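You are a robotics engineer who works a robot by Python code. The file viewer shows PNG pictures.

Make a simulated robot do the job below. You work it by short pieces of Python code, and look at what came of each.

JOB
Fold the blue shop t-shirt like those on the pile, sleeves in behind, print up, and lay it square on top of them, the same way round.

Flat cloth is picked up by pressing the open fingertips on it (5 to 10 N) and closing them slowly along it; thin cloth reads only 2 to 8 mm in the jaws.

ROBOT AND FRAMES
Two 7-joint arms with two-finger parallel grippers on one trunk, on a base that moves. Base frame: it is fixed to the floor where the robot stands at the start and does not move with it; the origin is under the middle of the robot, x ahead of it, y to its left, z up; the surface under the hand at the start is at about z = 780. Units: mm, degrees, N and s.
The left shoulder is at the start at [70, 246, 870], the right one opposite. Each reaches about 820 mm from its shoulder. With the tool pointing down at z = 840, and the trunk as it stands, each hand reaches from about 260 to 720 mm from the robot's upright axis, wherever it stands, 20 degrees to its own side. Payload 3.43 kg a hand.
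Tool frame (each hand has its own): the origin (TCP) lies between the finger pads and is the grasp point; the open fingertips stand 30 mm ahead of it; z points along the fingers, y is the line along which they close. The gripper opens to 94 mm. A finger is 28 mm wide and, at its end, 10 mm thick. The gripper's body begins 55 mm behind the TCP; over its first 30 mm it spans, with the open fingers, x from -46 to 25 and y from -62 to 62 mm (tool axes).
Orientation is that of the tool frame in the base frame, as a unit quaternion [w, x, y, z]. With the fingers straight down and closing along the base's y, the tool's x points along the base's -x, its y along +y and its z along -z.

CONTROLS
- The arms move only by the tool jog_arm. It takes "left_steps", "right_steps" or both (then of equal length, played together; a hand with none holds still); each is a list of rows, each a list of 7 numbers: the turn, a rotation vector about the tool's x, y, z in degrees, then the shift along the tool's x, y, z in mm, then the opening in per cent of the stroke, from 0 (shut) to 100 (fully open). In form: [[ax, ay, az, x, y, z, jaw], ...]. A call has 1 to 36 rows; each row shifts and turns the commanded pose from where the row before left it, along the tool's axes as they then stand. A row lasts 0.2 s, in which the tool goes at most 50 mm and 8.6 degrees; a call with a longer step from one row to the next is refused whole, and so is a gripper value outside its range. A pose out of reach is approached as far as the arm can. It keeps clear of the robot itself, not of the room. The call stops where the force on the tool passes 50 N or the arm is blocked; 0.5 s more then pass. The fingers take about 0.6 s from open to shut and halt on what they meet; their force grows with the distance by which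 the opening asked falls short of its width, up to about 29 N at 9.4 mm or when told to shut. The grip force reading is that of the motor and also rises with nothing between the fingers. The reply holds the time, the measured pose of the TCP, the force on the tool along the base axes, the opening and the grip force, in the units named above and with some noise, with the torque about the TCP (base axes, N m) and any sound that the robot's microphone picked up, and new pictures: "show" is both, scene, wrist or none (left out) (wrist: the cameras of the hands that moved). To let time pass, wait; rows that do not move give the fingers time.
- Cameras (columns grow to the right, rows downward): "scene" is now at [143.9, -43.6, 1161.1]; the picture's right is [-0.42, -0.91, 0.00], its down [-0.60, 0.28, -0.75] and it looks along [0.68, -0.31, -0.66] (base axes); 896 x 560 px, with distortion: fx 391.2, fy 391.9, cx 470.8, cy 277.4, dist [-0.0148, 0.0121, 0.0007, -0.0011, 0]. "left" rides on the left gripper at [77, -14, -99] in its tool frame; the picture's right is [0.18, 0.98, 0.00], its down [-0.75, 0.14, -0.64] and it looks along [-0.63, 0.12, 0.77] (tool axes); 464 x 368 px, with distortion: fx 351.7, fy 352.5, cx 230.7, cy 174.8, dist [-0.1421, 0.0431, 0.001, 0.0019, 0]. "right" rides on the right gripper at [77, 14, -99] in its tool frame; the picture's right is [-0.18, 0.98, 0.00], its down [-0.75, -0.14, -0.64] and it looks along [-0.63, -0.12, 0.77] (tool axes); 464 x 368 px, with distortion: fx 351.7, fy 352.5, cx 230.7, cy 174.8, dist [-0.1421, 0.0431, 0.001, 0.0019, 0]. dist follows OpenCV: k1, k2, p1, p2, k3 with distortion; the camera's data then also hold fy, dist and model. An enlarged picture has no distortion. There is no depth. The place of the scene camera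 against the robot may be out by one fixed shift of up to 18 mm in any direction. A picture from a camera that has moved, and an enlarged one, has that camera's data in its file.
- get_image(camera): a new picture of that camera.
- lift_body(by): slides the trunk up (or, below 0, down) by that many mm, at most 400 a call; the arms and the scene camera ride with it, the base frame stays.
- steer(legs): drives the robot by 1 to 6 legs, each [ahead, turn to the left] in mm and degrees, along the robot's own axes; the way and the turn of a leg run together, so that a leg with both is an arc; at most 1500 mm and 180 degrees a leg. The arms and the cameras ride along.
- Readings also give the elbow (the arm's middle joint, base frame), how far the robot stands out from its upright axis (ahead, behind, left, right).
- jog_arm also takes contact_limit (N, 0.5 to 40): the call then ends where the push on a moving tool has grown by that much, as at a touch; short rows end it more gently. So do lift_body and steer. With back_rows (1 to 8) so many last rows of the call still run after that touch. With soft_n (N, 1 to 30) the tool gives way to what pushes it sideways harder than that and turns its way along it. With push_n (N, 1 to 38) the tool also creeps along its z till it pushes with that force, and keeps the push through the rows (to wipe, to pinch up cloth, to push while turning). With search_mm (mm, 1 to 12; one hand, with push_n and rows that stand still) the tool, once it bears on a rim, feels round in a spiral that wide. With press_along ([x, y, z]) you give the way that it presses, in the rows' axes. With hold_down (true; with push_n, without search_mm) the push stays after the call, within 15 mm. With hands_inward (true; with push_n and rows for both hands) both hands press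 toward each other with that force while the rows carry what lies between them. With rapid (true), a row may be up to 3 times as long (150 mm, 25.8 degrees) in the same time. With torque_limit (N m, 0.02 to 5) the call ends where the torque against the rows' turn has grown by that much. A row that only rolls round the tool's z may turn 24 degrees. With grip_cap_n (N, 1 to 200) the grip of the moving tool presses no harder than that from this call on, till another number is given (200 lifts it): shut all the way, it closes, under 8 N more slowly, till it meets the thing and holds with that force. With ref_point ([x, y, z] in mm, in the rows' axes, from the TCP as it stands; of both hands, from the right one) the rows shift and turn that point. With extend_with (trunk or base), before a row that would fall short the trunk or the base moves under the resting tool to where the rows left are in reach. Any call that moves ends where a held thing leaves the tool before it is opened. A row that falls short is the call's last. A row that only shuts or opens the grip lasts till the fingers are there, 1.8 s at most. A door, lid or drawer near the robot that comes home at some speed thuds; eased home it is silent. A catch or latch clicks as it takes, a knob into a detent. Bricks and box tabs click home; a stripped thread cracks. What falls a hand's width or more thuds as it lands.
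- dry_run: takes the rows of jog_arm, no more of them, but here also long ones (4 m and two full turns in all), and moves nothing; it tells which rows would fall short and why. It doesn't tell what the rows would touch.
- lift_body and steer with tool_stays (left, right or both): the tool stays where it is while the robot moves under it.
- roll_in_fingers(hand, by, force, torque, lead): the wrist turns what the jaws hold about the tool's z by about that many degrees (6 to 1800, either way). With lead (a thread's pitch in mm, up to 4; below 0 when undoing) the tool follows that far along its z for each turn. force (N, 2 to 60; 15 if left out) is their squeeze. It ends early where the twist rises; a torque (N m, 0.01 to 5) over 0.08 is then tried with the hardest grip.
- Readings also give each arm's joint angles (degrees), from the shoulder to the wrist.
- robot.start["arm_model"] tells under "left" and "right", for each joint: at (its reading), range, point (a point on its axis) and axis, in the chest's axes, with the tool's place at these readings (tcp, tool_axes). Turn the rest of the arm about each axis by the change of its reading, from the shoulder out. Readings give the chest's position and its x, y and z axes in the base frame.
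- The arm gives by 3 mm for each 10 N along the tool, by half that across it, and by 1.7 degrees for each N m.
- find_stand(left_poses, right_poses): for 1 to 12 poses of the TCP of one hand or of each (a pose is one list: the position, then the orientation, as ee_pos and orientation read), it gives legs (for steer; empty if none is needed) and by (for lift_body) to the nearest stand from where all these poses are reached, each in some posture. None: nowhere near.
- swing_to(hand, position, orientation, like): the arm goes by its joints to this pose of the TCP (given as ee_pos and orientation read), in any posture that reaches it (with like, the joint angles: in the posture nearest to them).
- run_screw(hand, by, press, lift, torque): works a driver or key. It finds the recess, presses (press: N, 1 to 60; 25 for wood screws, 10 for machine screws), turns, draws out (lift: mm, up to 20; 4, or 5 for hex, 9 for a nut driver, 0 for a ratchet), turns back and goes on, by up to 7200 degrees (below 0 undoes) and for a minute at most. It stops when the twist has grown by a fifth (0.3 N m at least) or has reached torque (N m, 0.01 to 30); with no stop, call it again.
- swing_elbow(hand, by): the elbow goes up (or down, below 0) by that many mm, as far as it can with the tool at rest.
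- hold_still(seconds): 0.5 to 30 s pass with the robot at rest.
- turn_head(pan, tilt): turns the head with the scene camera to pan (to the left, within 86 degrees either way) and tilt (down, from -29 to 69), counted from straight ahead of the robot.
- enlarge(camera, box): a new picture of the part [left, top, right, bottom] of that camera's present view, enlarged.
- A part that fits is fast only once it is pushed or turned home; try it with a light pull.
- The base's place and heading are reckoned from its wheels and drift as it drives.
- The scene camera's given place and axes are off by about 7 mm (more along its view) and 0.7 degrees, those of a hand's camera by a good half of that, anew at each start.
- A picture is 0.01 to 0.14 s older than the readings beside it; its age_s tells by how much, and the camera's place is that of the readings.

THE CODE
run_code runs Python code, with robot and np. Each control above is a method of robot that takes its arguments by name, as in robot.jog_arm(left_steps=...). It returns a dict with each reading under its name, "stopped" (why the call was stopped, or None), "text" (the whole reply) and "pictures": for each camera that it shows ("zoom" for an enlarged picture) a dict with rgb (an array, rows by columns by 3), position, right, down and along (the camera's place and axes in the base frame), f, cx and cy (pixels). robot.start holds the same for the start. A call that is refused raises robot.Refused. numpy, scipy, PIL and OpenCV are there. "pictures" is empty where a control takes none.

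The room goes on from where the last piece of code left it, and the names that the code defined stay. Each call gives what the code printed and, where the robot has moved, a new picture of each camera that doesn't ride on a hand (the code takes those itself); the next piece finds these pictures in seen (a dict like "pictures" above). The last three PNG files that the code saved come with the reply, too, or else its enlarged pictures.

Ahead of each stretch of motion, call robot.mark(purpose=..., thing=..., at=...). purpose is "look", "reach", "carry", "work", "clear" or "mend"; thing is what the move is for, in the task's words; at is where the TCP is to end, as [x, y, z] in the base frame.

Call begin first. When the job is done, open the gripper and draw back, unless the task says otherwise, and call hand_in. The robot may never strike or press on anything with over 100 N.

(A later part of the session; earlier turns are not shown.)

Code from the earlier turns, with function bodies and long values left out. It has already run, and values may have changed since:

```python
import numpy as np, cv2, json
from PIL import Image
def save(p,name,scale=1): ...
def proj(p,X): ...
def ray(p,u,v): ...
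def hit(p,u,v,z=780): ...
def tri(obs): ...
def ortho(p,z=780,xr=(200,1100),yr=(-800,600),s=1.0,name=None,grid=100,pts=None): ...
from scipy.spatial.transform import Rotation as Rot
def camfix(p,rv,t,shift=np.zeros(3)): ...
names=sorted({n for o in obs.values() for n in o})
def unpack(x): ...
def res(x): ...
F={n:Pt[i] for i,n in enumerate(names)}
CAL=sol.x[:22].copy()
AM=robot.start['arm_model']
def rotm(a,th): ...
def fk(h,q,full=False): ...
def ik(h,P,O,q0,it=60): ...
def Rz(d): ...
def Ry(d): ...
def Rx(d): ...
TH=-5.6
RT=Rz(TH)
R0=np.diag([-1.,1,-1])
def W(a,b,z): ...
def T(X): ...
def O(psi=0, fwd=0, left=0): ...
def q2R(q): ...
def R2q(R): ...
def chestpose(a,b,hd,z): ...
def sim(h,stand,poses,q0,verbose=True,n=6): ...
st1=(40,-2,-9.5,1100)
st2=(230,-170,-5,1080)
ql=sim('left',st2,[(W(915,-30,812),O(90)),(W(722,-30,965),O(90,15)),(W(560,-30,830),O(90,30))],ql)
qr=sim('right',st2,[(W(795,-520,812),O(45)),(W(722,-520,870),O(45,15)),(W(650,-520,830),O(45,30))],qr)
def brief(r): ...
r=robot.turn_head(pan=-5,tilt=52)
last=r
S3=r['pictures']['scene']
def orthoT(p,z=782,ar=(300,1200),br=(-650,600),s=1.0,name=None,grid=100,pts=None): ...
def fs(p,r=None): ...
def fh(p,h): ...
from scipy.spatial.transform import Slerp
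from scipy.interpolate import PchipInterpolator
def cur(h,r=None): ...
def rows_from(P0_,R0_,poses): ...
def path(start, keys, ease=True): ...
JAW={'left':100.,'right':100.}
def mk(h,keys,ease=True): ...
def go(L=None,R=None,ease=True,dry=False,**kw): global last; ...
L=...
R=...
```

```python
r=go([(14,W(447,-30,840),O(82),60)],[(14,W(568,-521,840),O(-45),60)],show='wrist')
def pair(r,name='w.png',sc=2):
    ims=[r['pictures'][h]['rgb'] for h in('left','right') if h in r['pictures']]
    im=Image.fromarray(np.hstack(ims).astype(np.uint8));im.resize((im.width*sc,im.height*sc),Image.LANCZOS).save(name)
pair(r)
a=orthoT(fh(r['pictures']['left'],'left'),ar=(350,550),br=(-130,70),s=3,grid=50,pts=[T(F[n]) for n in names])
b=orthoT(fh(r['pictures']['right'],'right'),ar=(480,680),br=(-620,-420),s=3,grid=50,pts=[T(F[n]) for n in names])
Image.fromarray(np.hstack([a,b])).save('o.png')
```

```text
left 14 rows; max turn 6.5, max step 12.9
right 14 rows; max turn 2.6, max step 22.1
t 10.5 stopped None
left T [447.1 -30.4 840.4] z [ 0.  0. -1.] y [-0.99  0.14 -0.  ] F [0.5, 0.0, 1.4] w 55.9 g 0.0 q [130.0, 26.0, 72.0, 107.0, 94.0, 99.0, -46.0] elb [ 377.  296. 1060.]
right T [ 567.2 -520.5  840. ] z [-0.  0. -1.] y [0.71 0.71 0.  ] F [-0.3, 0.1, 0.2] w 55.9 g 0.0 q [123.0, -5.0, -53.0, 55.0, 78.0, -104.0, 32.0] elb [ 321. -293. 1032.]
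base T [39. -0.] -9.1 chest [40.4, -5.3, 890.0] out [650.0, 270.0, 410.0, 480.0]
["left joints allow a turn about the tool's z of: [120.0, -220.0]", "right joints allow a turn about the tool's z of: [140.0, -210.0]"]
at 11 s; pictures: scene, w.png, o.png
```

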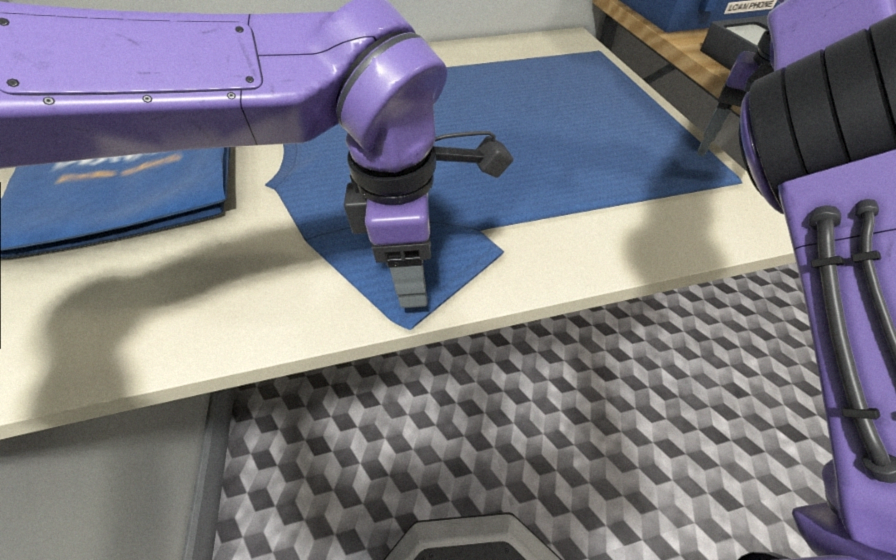

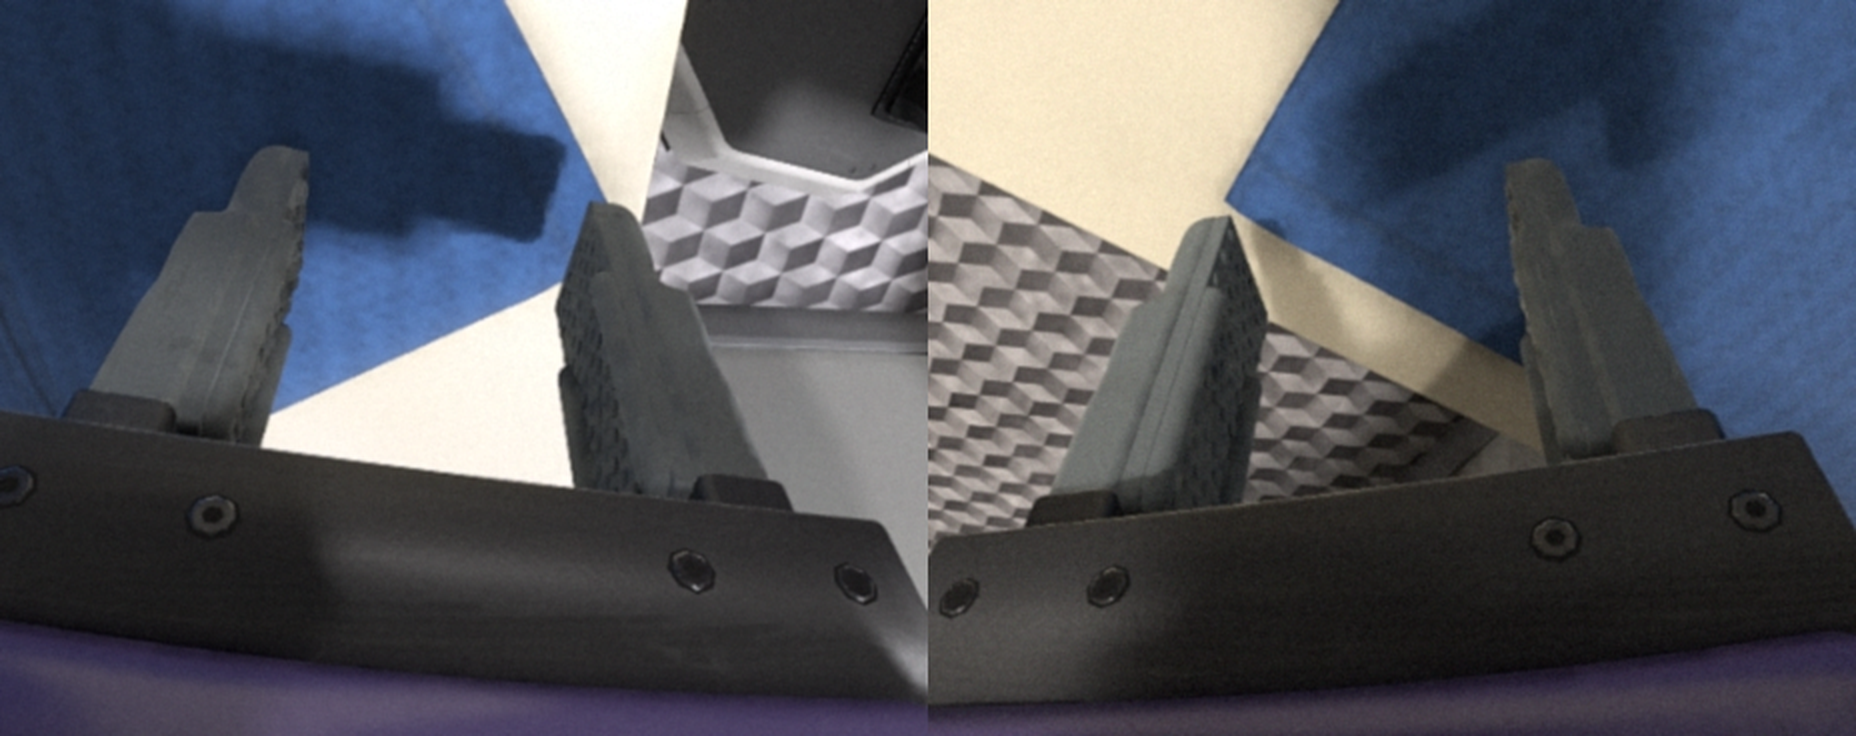

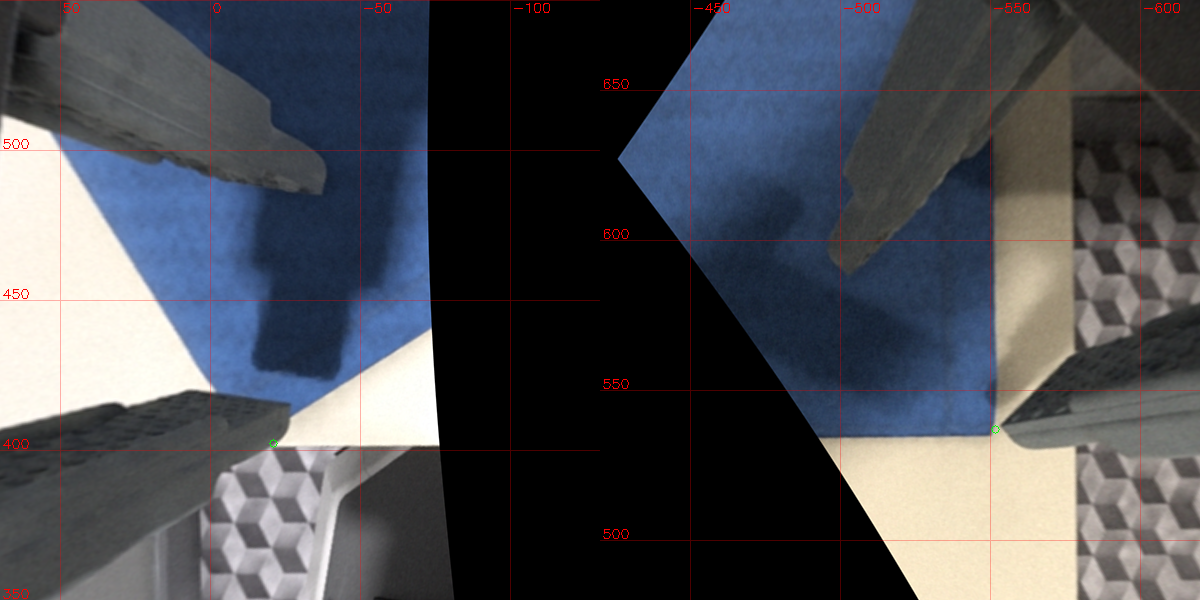

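```python
r=go([(2,W(448,-28,819),O(82),60)],[(2,W(567,-521,819),O(-45),60)])
still=lambda j,n:[[0,0,0,0,0,0,j]]*n
r=robot.jog_arm(left_steps=still(60,4),right_steps=still(60,4),push_n=7,show='wrist');last=r;brief(r);pair(r)
```

```text
left 2 rows; max turn 0.2, max step 10.8
right 2 rows; max turn 0.1, max step 10.5
t 11.4 stopped None
left T [448.  -27.5 819.3] z [ 0. -0. -1.] y [-0.99  0.13 -0.  ] F [0.6, 0.1, 0.1] w 55.9 g 0.0 q [128.0, 27.0, 71.0, 109.0, 93.0, 96.0, -44.0] elb [ 382.  301. 1050.]
right T [ 567.2 -521.6  818.5] z [ 0.  0. -1.] y [0.71 0.71 0.  ] F [0.5, 0.0, 0.1] w 55.9 g 0.2 q [122.0, -6.0, -53.0, 58.0, 77.0, -100.0, 28.0] elb [ 325. -289. 1027.]
base T [39. -0.] -9.1 chest [40.4, -5.3, 890.1] out [650.0, 270.0, 420.0, 480.0]
["left joints allow a turn about the tool's z of: [120.0, -220.0]", "right joints allow a turn about the tool's z of: [140.0, -200.0]"]
t 12.7 stopped None
left T [447.1 -27.1 812.5] z [ 0.   -0.01 -1.  ] y [-0.99  0.13 -0.  ] F [1.1, -1.5, 3.4] w 55.9 g 0.0 q [128.0, 27.0, 71.0, 110.0, 93.0, 95.0, -43.0] elb [ 385.  300. 1048.]
right T [ 566.9 -521.6  812.5] z [ 0.01 -0.   -1.  ] y [0.71 0.71 0.  ] F [1.0, -1.1, 9.0] w 55.9 g 0.1 q [121.0, -7.0, -53.0, 58.0, 77.0, -99.0, 27.0] elb [ 326. -288. 1025.]
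base T [39. -0.] -9.1 chest [39.7, -4.6, 890.2] out [650.0, 270.0, 420.0, 480.0]
['left_mean force: [0.65, -0.57, 1.29]', 'right_mean force: [0.53, -0.03, 2.83]', "left joints allow a turn about the tool's z of: [120.0, -210.0]", "right joints allow a turn about the tool's z of: [140.0, -200.0]"]
at 13 s; pictures: scene, w.png
```

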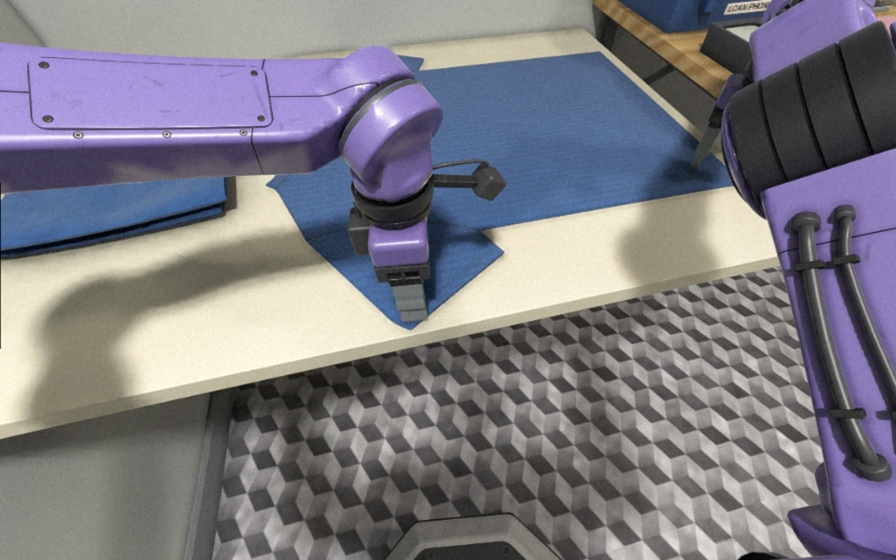

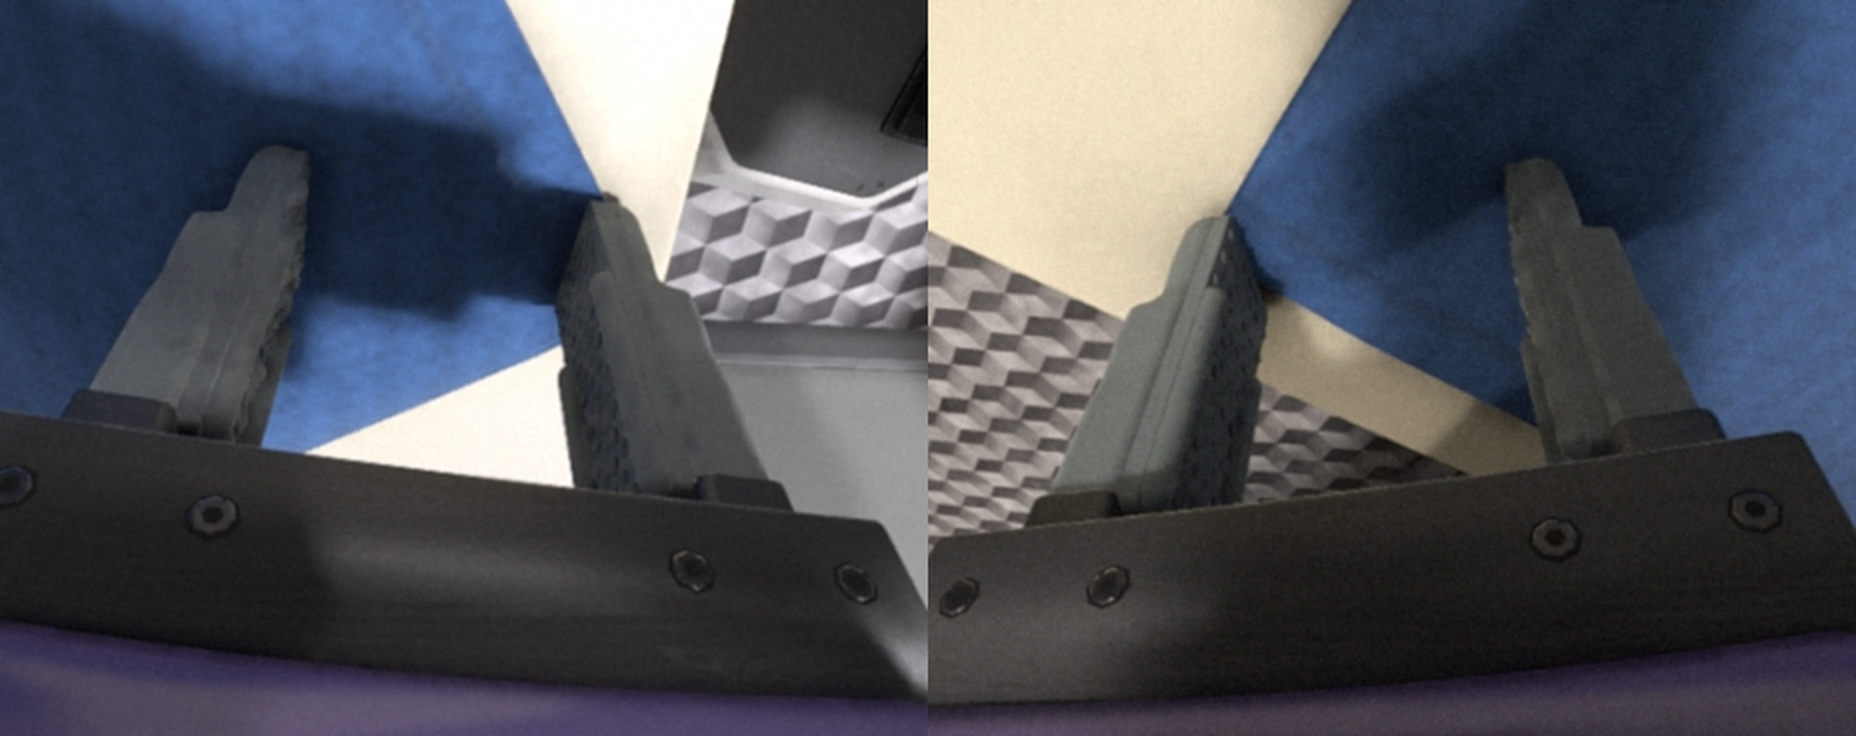

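```python
def closing(j0,step=6,pre=2,shift=(0,0,0)):
    n=int(np.ceil(j0/step));js=np.linspace(j0,0,n+1)[1:]
    s=np.array(shift,float)/n
    return [[0,0,0,0,0,0,j0]]*pre+[[0,0,0,*map(float,s),float(j)] for j in js]+[[0,0,0,0,0,0,0]]
r=robot.jog_arm(left_steps=closing(60),right_steps=closing(60),push_n=7,show='wrist');last=r;JAW.update(left=0,right=0);brief(r);pair(r)
```

```text
t 21.4 stopped None
left T [447.1 -27.  812. ] z [ 0.   -0.01 -1.  ] y [-0.99  0.14 -0.  ] F [1.0, -1.2, 7.0] w 3.4 g 29.1 q [128.0, 27.0, 71.0, 110.0, 93.0, 95.0, -43.0] elb [ 385.  301. 1047.]
right T [ 566.5 -520.6  812.5] z [ 0.01 -0.   -1.  ] y [0.71 0.7  0.  ] F [0.9, 0.3, 7.4] w 4.2 g 29.1 q [121.0, -6.0, -53.0, 58.0, 76.0, -99.0, 28.0] elb [ 326. -289. 1026.]
base T [39. -0.] -9.1 chest [39.6, -4.6, 890.1] out [650.0, 270.0, 420.0, 480.0]
['left_mean force: [0.96, -1.09, 6.77]', 'right_mean force: [0.69, -0.25, 7.06]', "left joints allow a turn about the tool's z of: [130.0, -210.0]", "right joints allow a turn about the tool's z of: [140.0, -200.0]"]
at 21 s; pictures: scene, w.png
```

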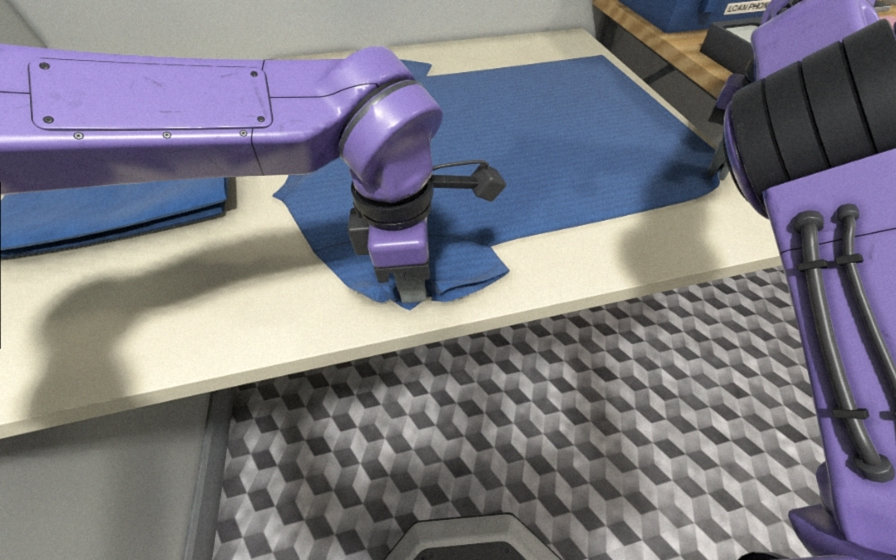

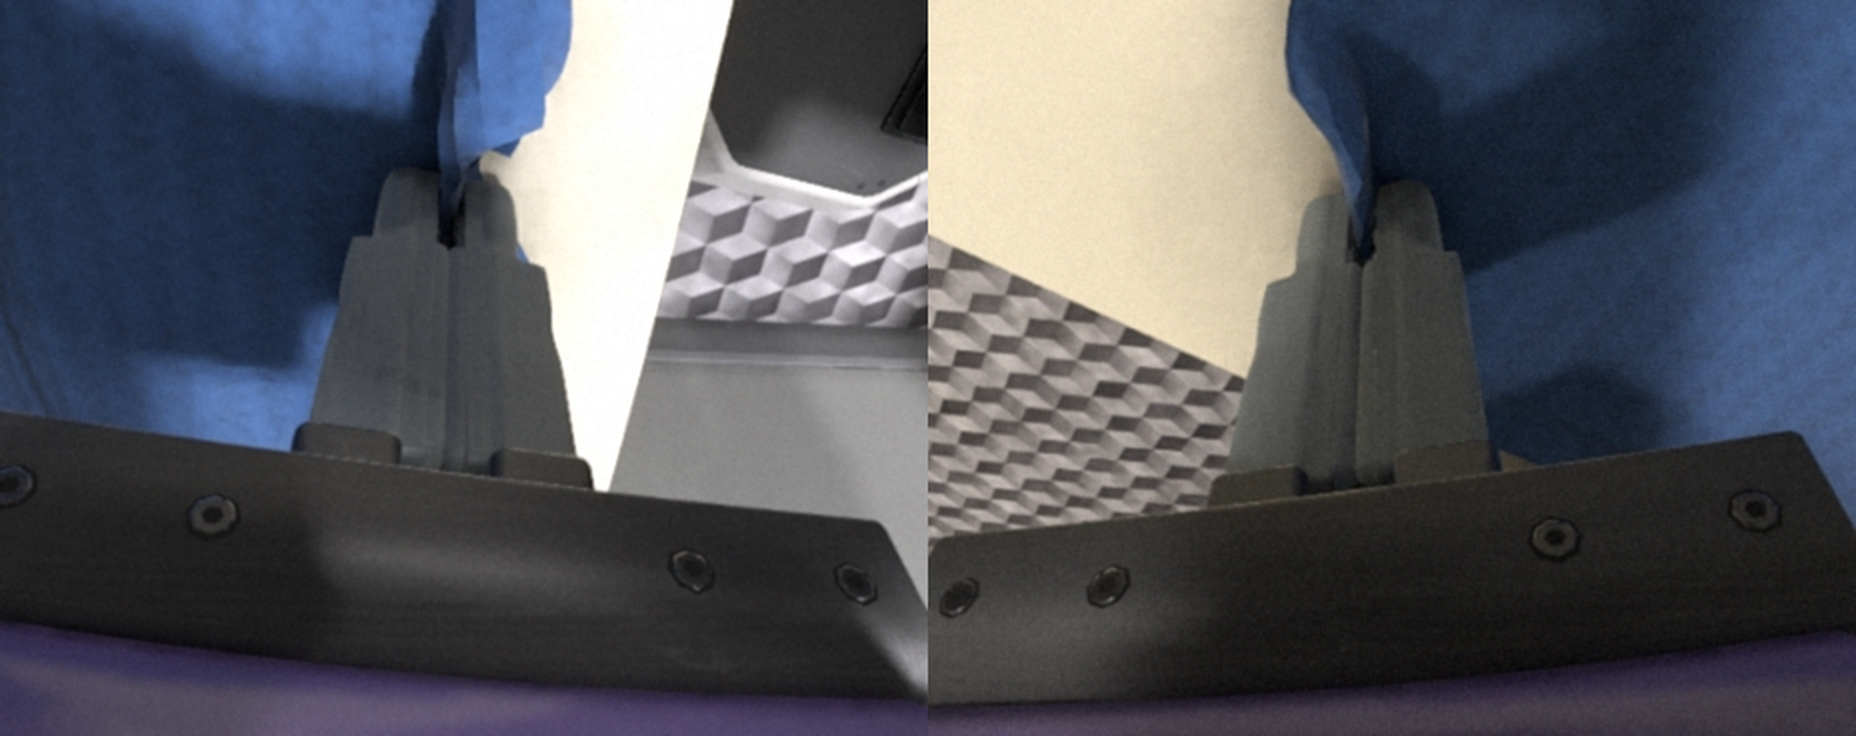

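```python
orthoT(fs(seen['scene']),name='o.png',pts=[T(F[n]) for n in names]);
```

```text
at 21 s; pictures: o.png
```

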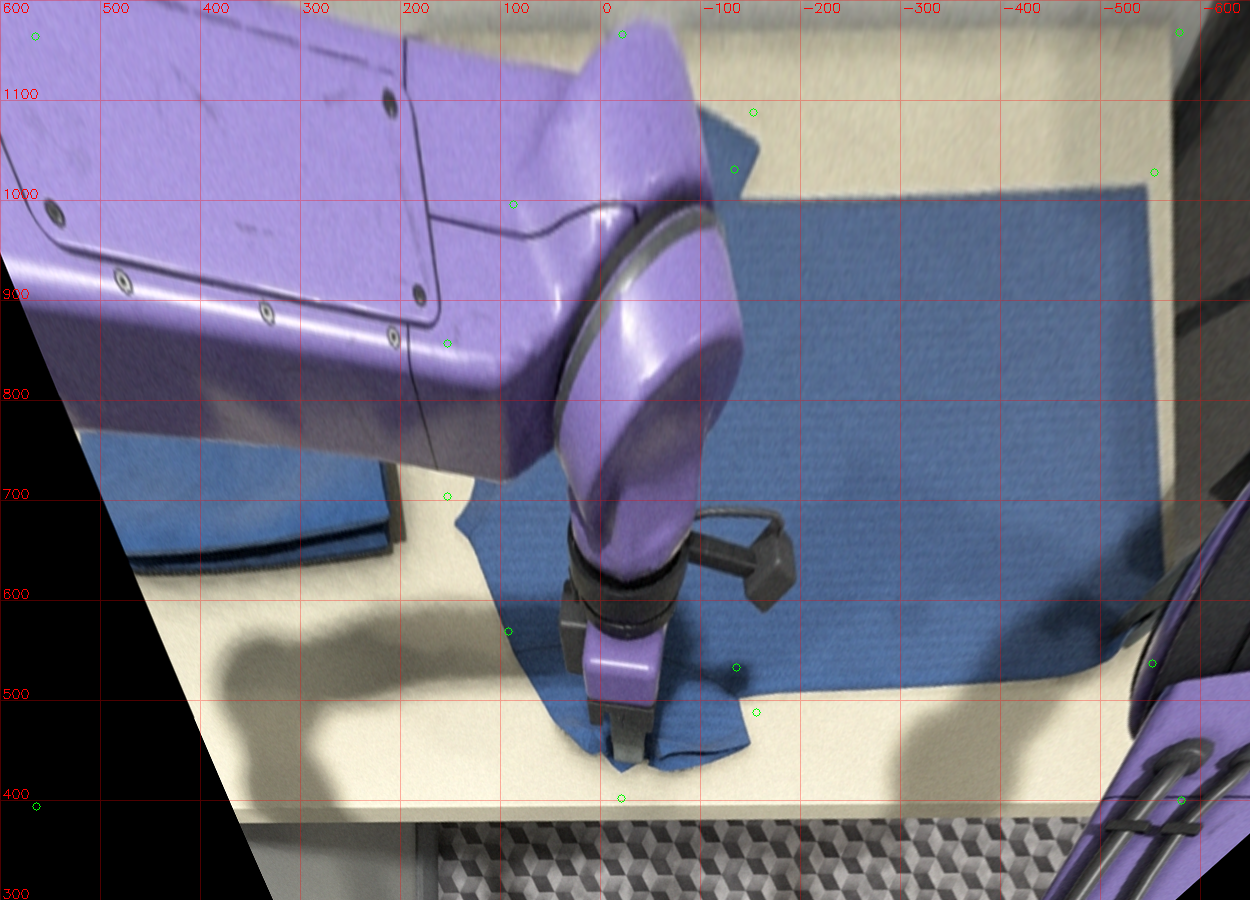

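```python
robot.mark(purpose='work',thing='blue t-shirt: draw it nearer and fold the near side in',at=W(600,-28,830).round(0).tolist())
r=go([(1,W(444,-27,820),O(82),0),(4,W(365,-27,824),O(82),0),(5,W(275,-27,824),O(82),0)],[(1,W(563,-519,820),O(-45),0),(4,W(480,-509,824),O(-45),0),(5,W(386,-504,824),O(-45),0)],show='both');pair(r)
orthoT(fs(r['pictures']['scene']),name='o.png',ar=(200,1100),pts=[T(F[n])-np.array([200,0,0]) for n in names if not n.startswith('tab')]);
```

```text
left 10 rows; max turn 0.4, max step 24.5
right 10 rows; max turn 0.4, max step 25.8
t 23.9 stopped None
left T [276.  -27.8 821.7] z [-0.  0. -1.] y [-0.99  0.14  0.  ] F [1.1, 0.5, -0.5] w 3.4 g 29.3 q [132.0, 25.0, 86.0, 132.0, 101.0, 92.0, -15.0] elb [ 370.  289. 1071.]
right T [ 386.4 -505.1  820.6] z [ 0.  0. -1.] y [0.7  0.71 0.  ] F [0.8, 0.3, -0.2] w 4.2 g 29.2 q [151.0, -14.0, -46.0, 107.0, 55.0, -77.0, 3.0] elb [ 233. -230. 1129.]
base T [39. -0.] -9.1 chest [40.4, -5.3, 889.3] out [480.0, 270.0, 400.0, 500.0]
["left joints allow a turn about the tool's z of: [80.0, -200.0]", "right joints allow a turn about the tool's z of: [40.0, -200.0]"]
at 24 s; pictures: scene, w.png, o.png
```

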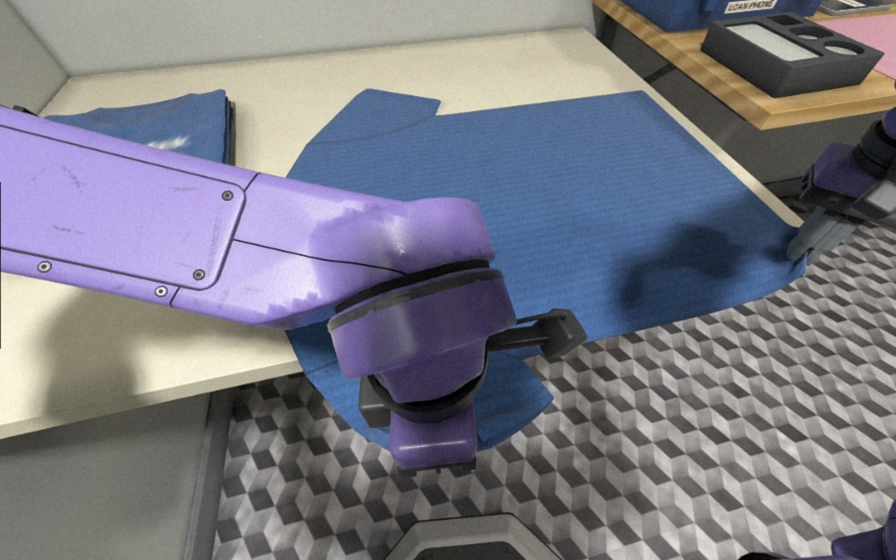

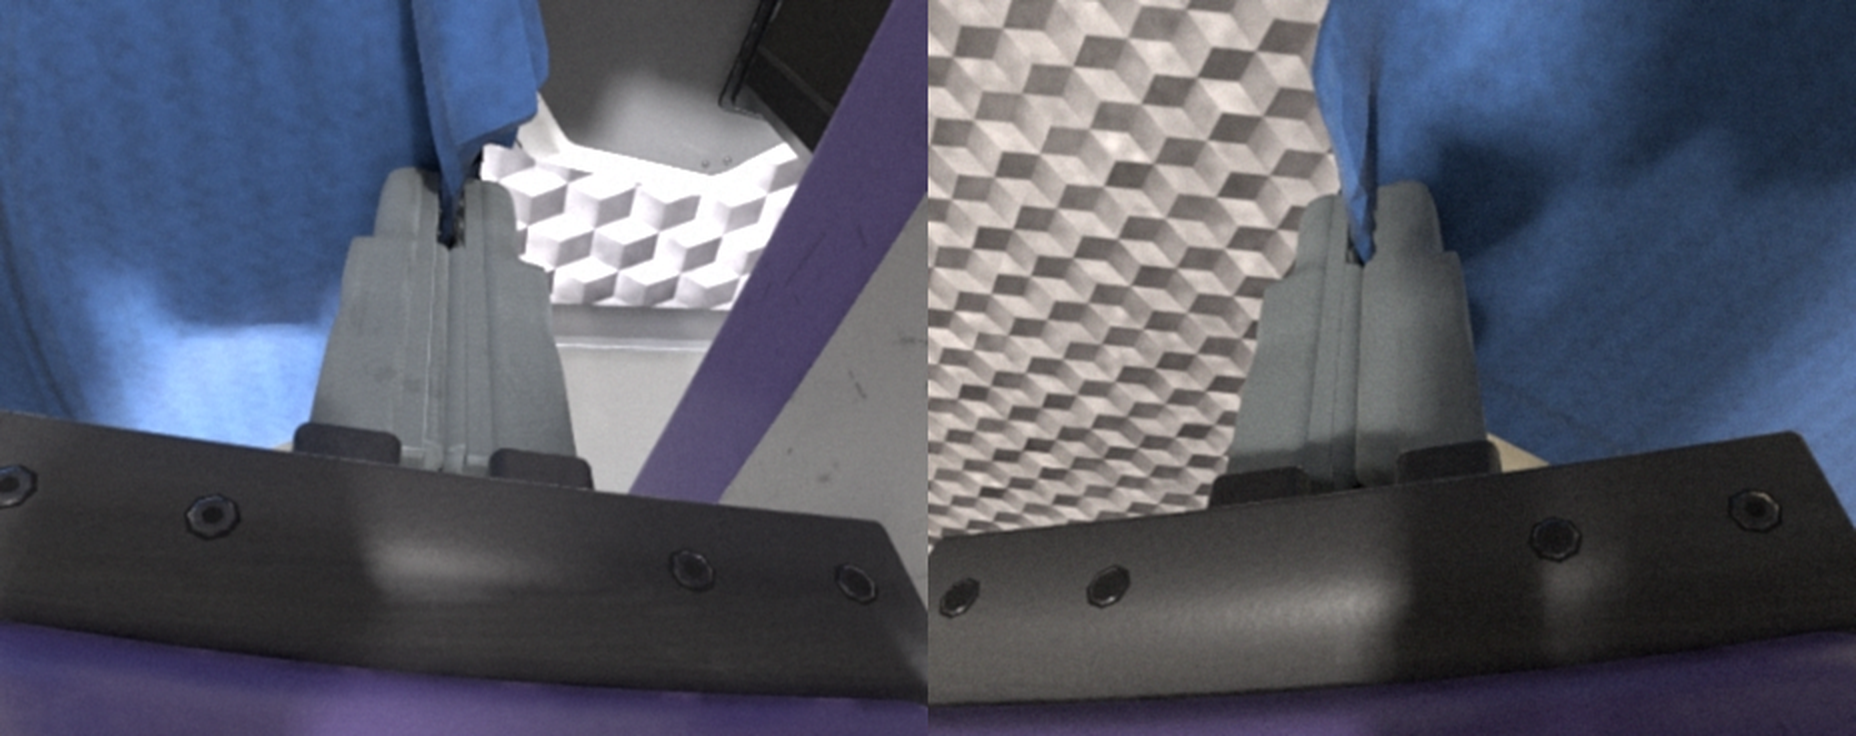

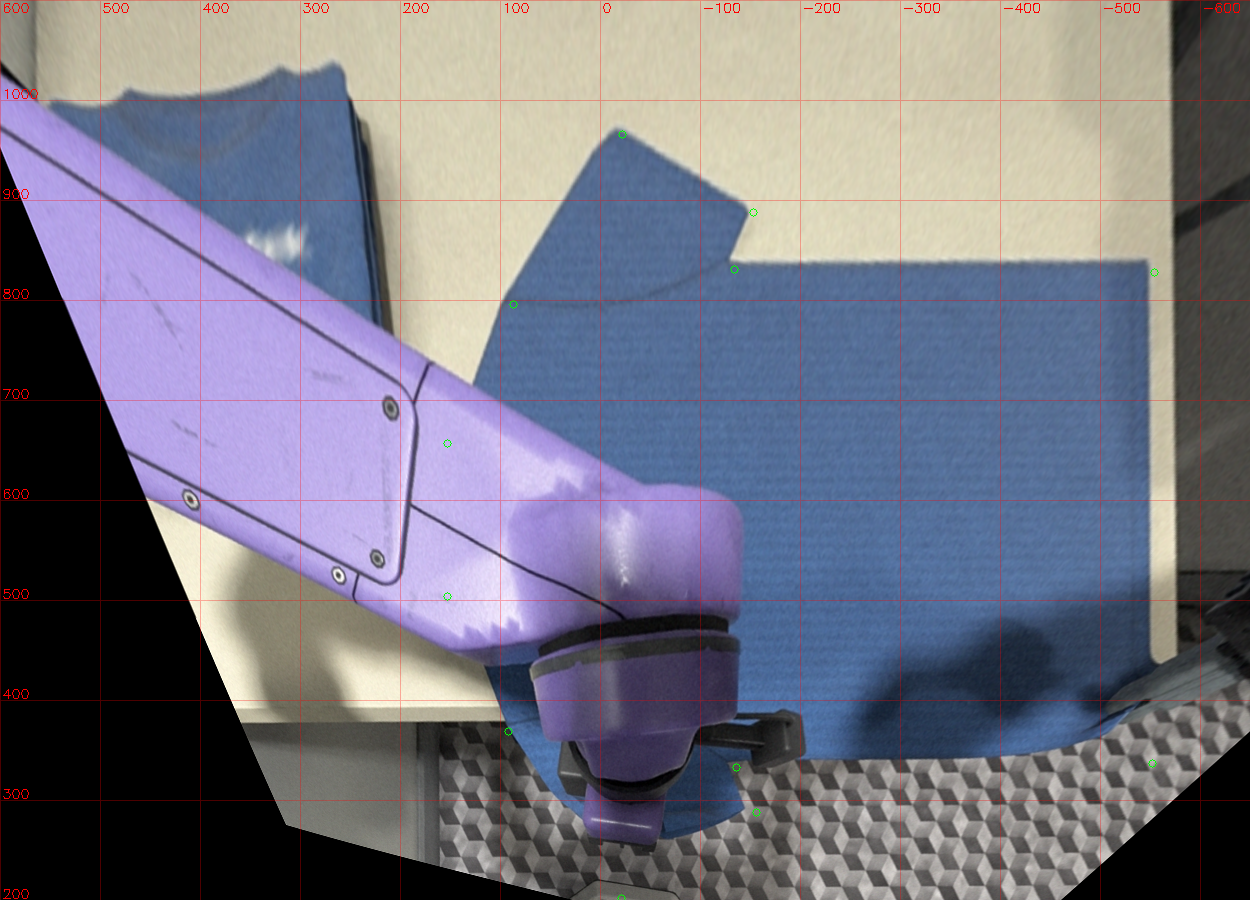

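```python
def tipkey(n,a,b,z,R,j): return (n,W(a,b,z)-30*R[:,2],R,j)
L=[];R=[]
for th in (30,60,90,120,150,180):
    c,s=np.cos(np.radians(th)),np.sin(np.radians(th));f=th/180
    L.append(tipkey(3,440-162*c+3*f,-27,792+135*s+6*f,O(82+16*f,-20*f),0))
    R.append(tipkey(3,440-54*c+2*f,-504,791+42*s+7*f,O(-45-75*f,-18*f),0))
go(L,R,dry=True);
print([T(k_[1]).round(0) for k_ in L],[T(k_[1]).round(0) for k_ in R])
```

```text
left 18 rows; max turn 1.4, max step 29.5
right 18 rows; max turn 4.4, max step 10.2
every row is in reach
[array([302., -27., 890.]), array([363., -27., 941.]), array([447., -27., 960.]), array([530., -27., 942.]), array([591., -27., 893.]), array([615., -27., 826.])] [array([ 395., -504.,  843.]), array([ 417., -504.,  860.]), array([ 446., -504.,  866.]), array([ 475., -504.,  861.]), array([ 496., -504.,  847.]), array([ 505., -504.,  827.])]
at 25 s; pictures: scene
```

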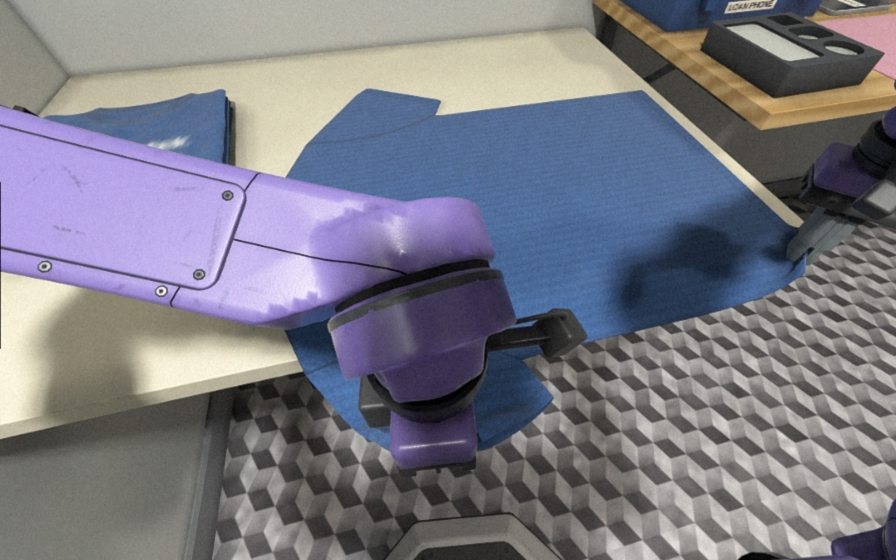

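```python
L=[tipkey(3,305,-27,862,O(85,-3),0),tipkey(3,370,-27,918,O(87,-7),0),tipkey(4,470,-27,940,O(91,-11),0)]
R=[tipkey(3,398,-504,822,O(-58,-3),0),tipkey(3,425,-504,846,O(-71,-6),0),tipkey(4,462,-504,854,O(-88,-10),0)]
r=go(L,R,show='both');pair(r)
orthoT(fs(r['pictures']['scene']),name='o.png',ar=(200,1100),pts=[T(F[n])-np.array([196,0,0]) for n in names if not n.startswith('tab')]);
```

```text
left 10 rows; max turn 1.5, max step 31.4
right 10 rows; max turn 4.5, max step 13.5
t 27.4 stopped None
left T [475.1 -27.  969. ] z [-0.18  0.   -0.98] y [-0.98 -0.02  0.18] F [0.7, 0.2, -0.7] w 3.4 g 29.2 q [136.0, 19.0, 73.0, 80.0, 97.0, 128.0, -66.0] elb [ 360.  265. 1089.]
right T [ 467.3 -504.5  883.9] z [-0.18 -0.   -0.98] y [ 0.98  0.03 -0.18] F [-0.9, 0.7, -0.4] w 3.8 g 28.6 q [139.0, -11.0, -48.0, 76.0, 63.0, -107.0, 72.0] elb [ 278. -255. 1094.]
base T [39. -0.] -9.1 chest [40.2, -5.1, 890.5] out [580.0, 270.0, 390.0, 480.0]
["left joints allow a turn about the tool's z of: [100.0, -270.0]", "right joints allow a turn about the tool's z of: [100.0, -340.0]"]
at 28 s; pictures: scene, w.png, o.png
```

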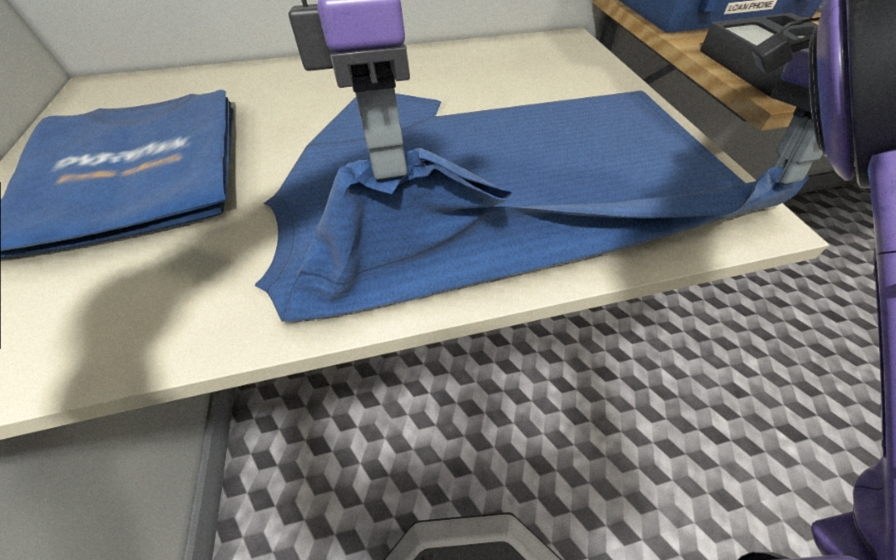

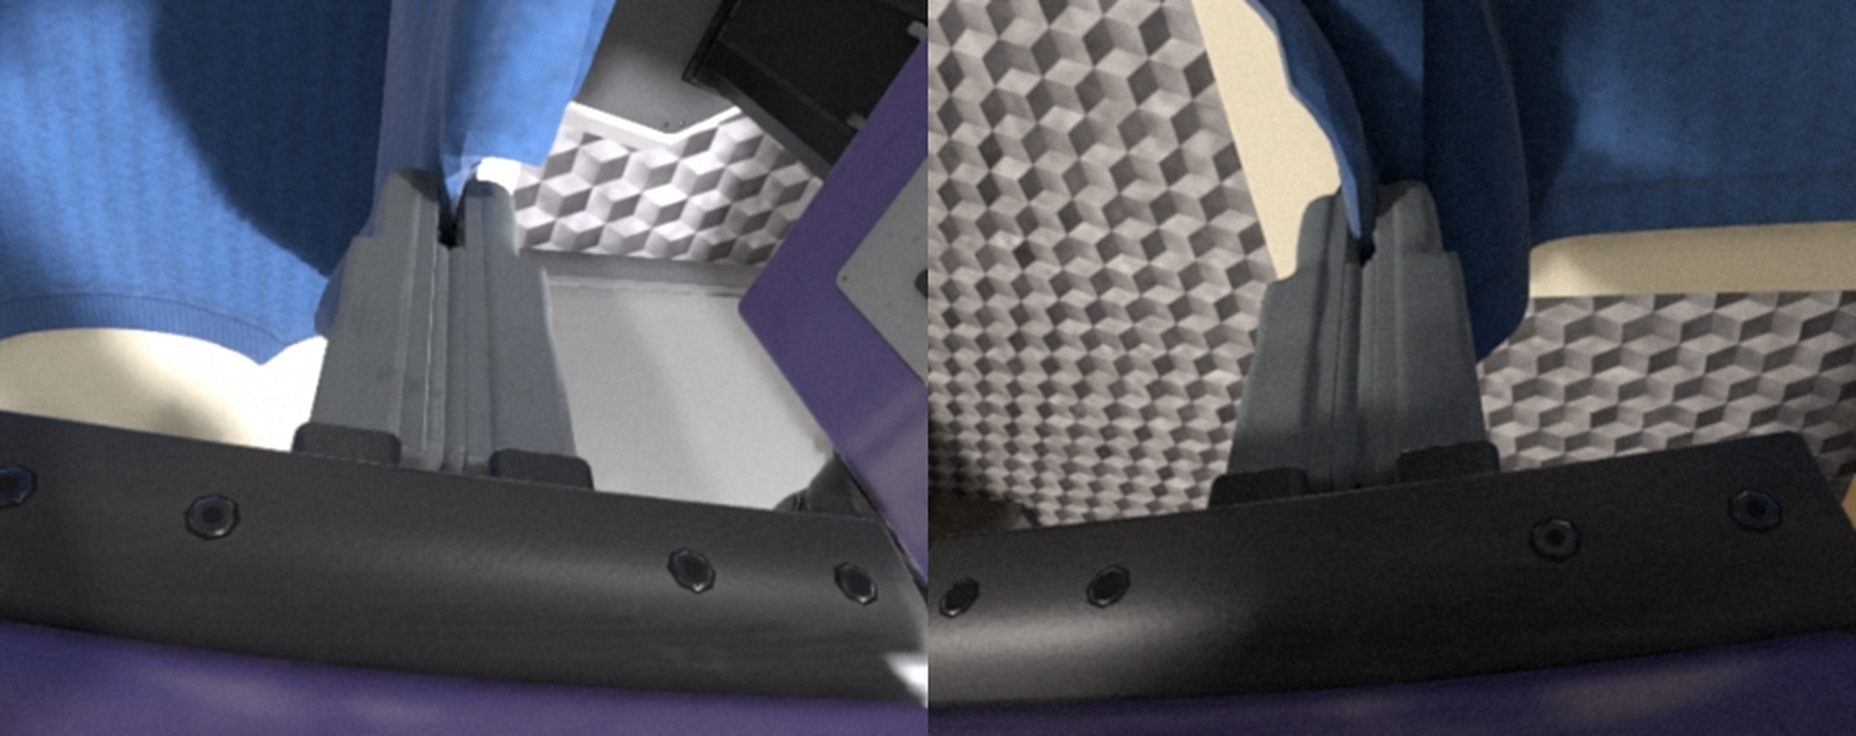

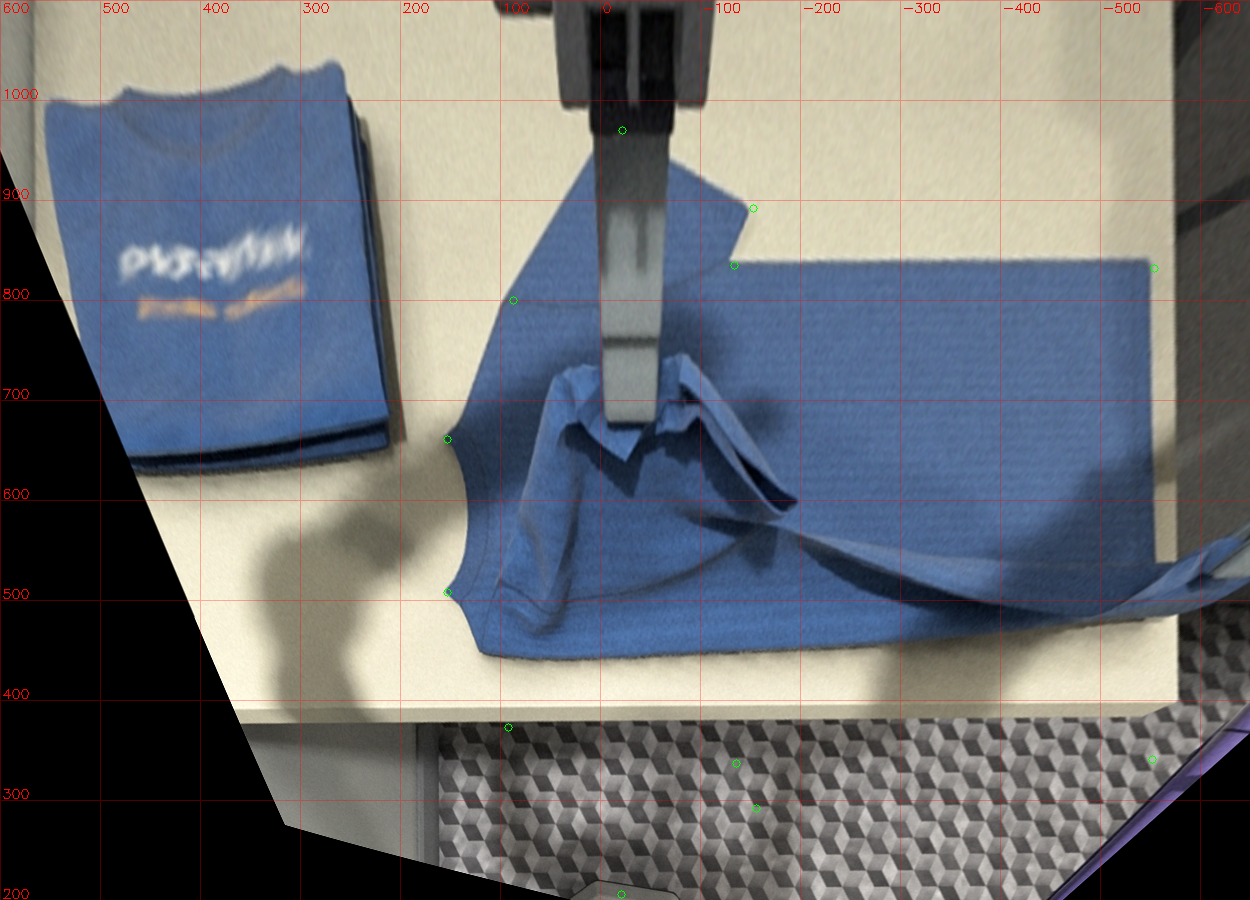

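```python
def zoom(box,name='z.png',cam='scene',sc=1.5):
    p=robot.enlarge(camera=cam,box=box)['pictures']['zoom'];save(p,name,sc);return p
zoom([240,120,560,330],'z0.png');zoom([520,110,840,310],'z1.png')
L=[tipkey(4,560,-27,890,O(95,-20),0),tipkey(4,605,-27,798,O(98,-25),0)]
for tl in (-30,-40,-50):
    R=[tipkey(4,490,-504,830,O(-110,tl*.6),0),tipkey(4,497,-504,800,O(-125,tl),0)]
    go(L,R,dry=True)
```

```text
left 8 rows; max turn 2.5, max step 30.0
right 8 rows; max turn 5.7, max step 11.5
every row is in reach
left 8 rows; max turn 2.5, max step 30.0
right 8 rows; max turn 6.4, max step 12.4
right hand would fall short: row 8 (row 8: joint 6 at its end (1 is at the shoulder); short by 5.0 mm and 3.0 degrees; the last pose is in reach with the trunk moved by 50.0 mm; with extend_with the robot looks for a place from which the rows are in reach)
left 8 rows; max turn 2.5, max step 30.0
right 8 rows; max turn 7.3, max step 13.3
right hand would fall short: row 6, 7, 8 (row 6: joint 6 at its end (1 is at the shoulder); short by 5.0 mm and 3.0 degrees; no clear posture reaches the last pose from here; it does with the base 100.0 mm ahead and 0.0 to the left; it does with the tool turned by [-13.0, -23.0, 13.0] degrees about the base axes; with extend_with the robot looks for a place from which the rows are in reach)
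at 28 s; pictures: scene, z0.png, z1.png
```

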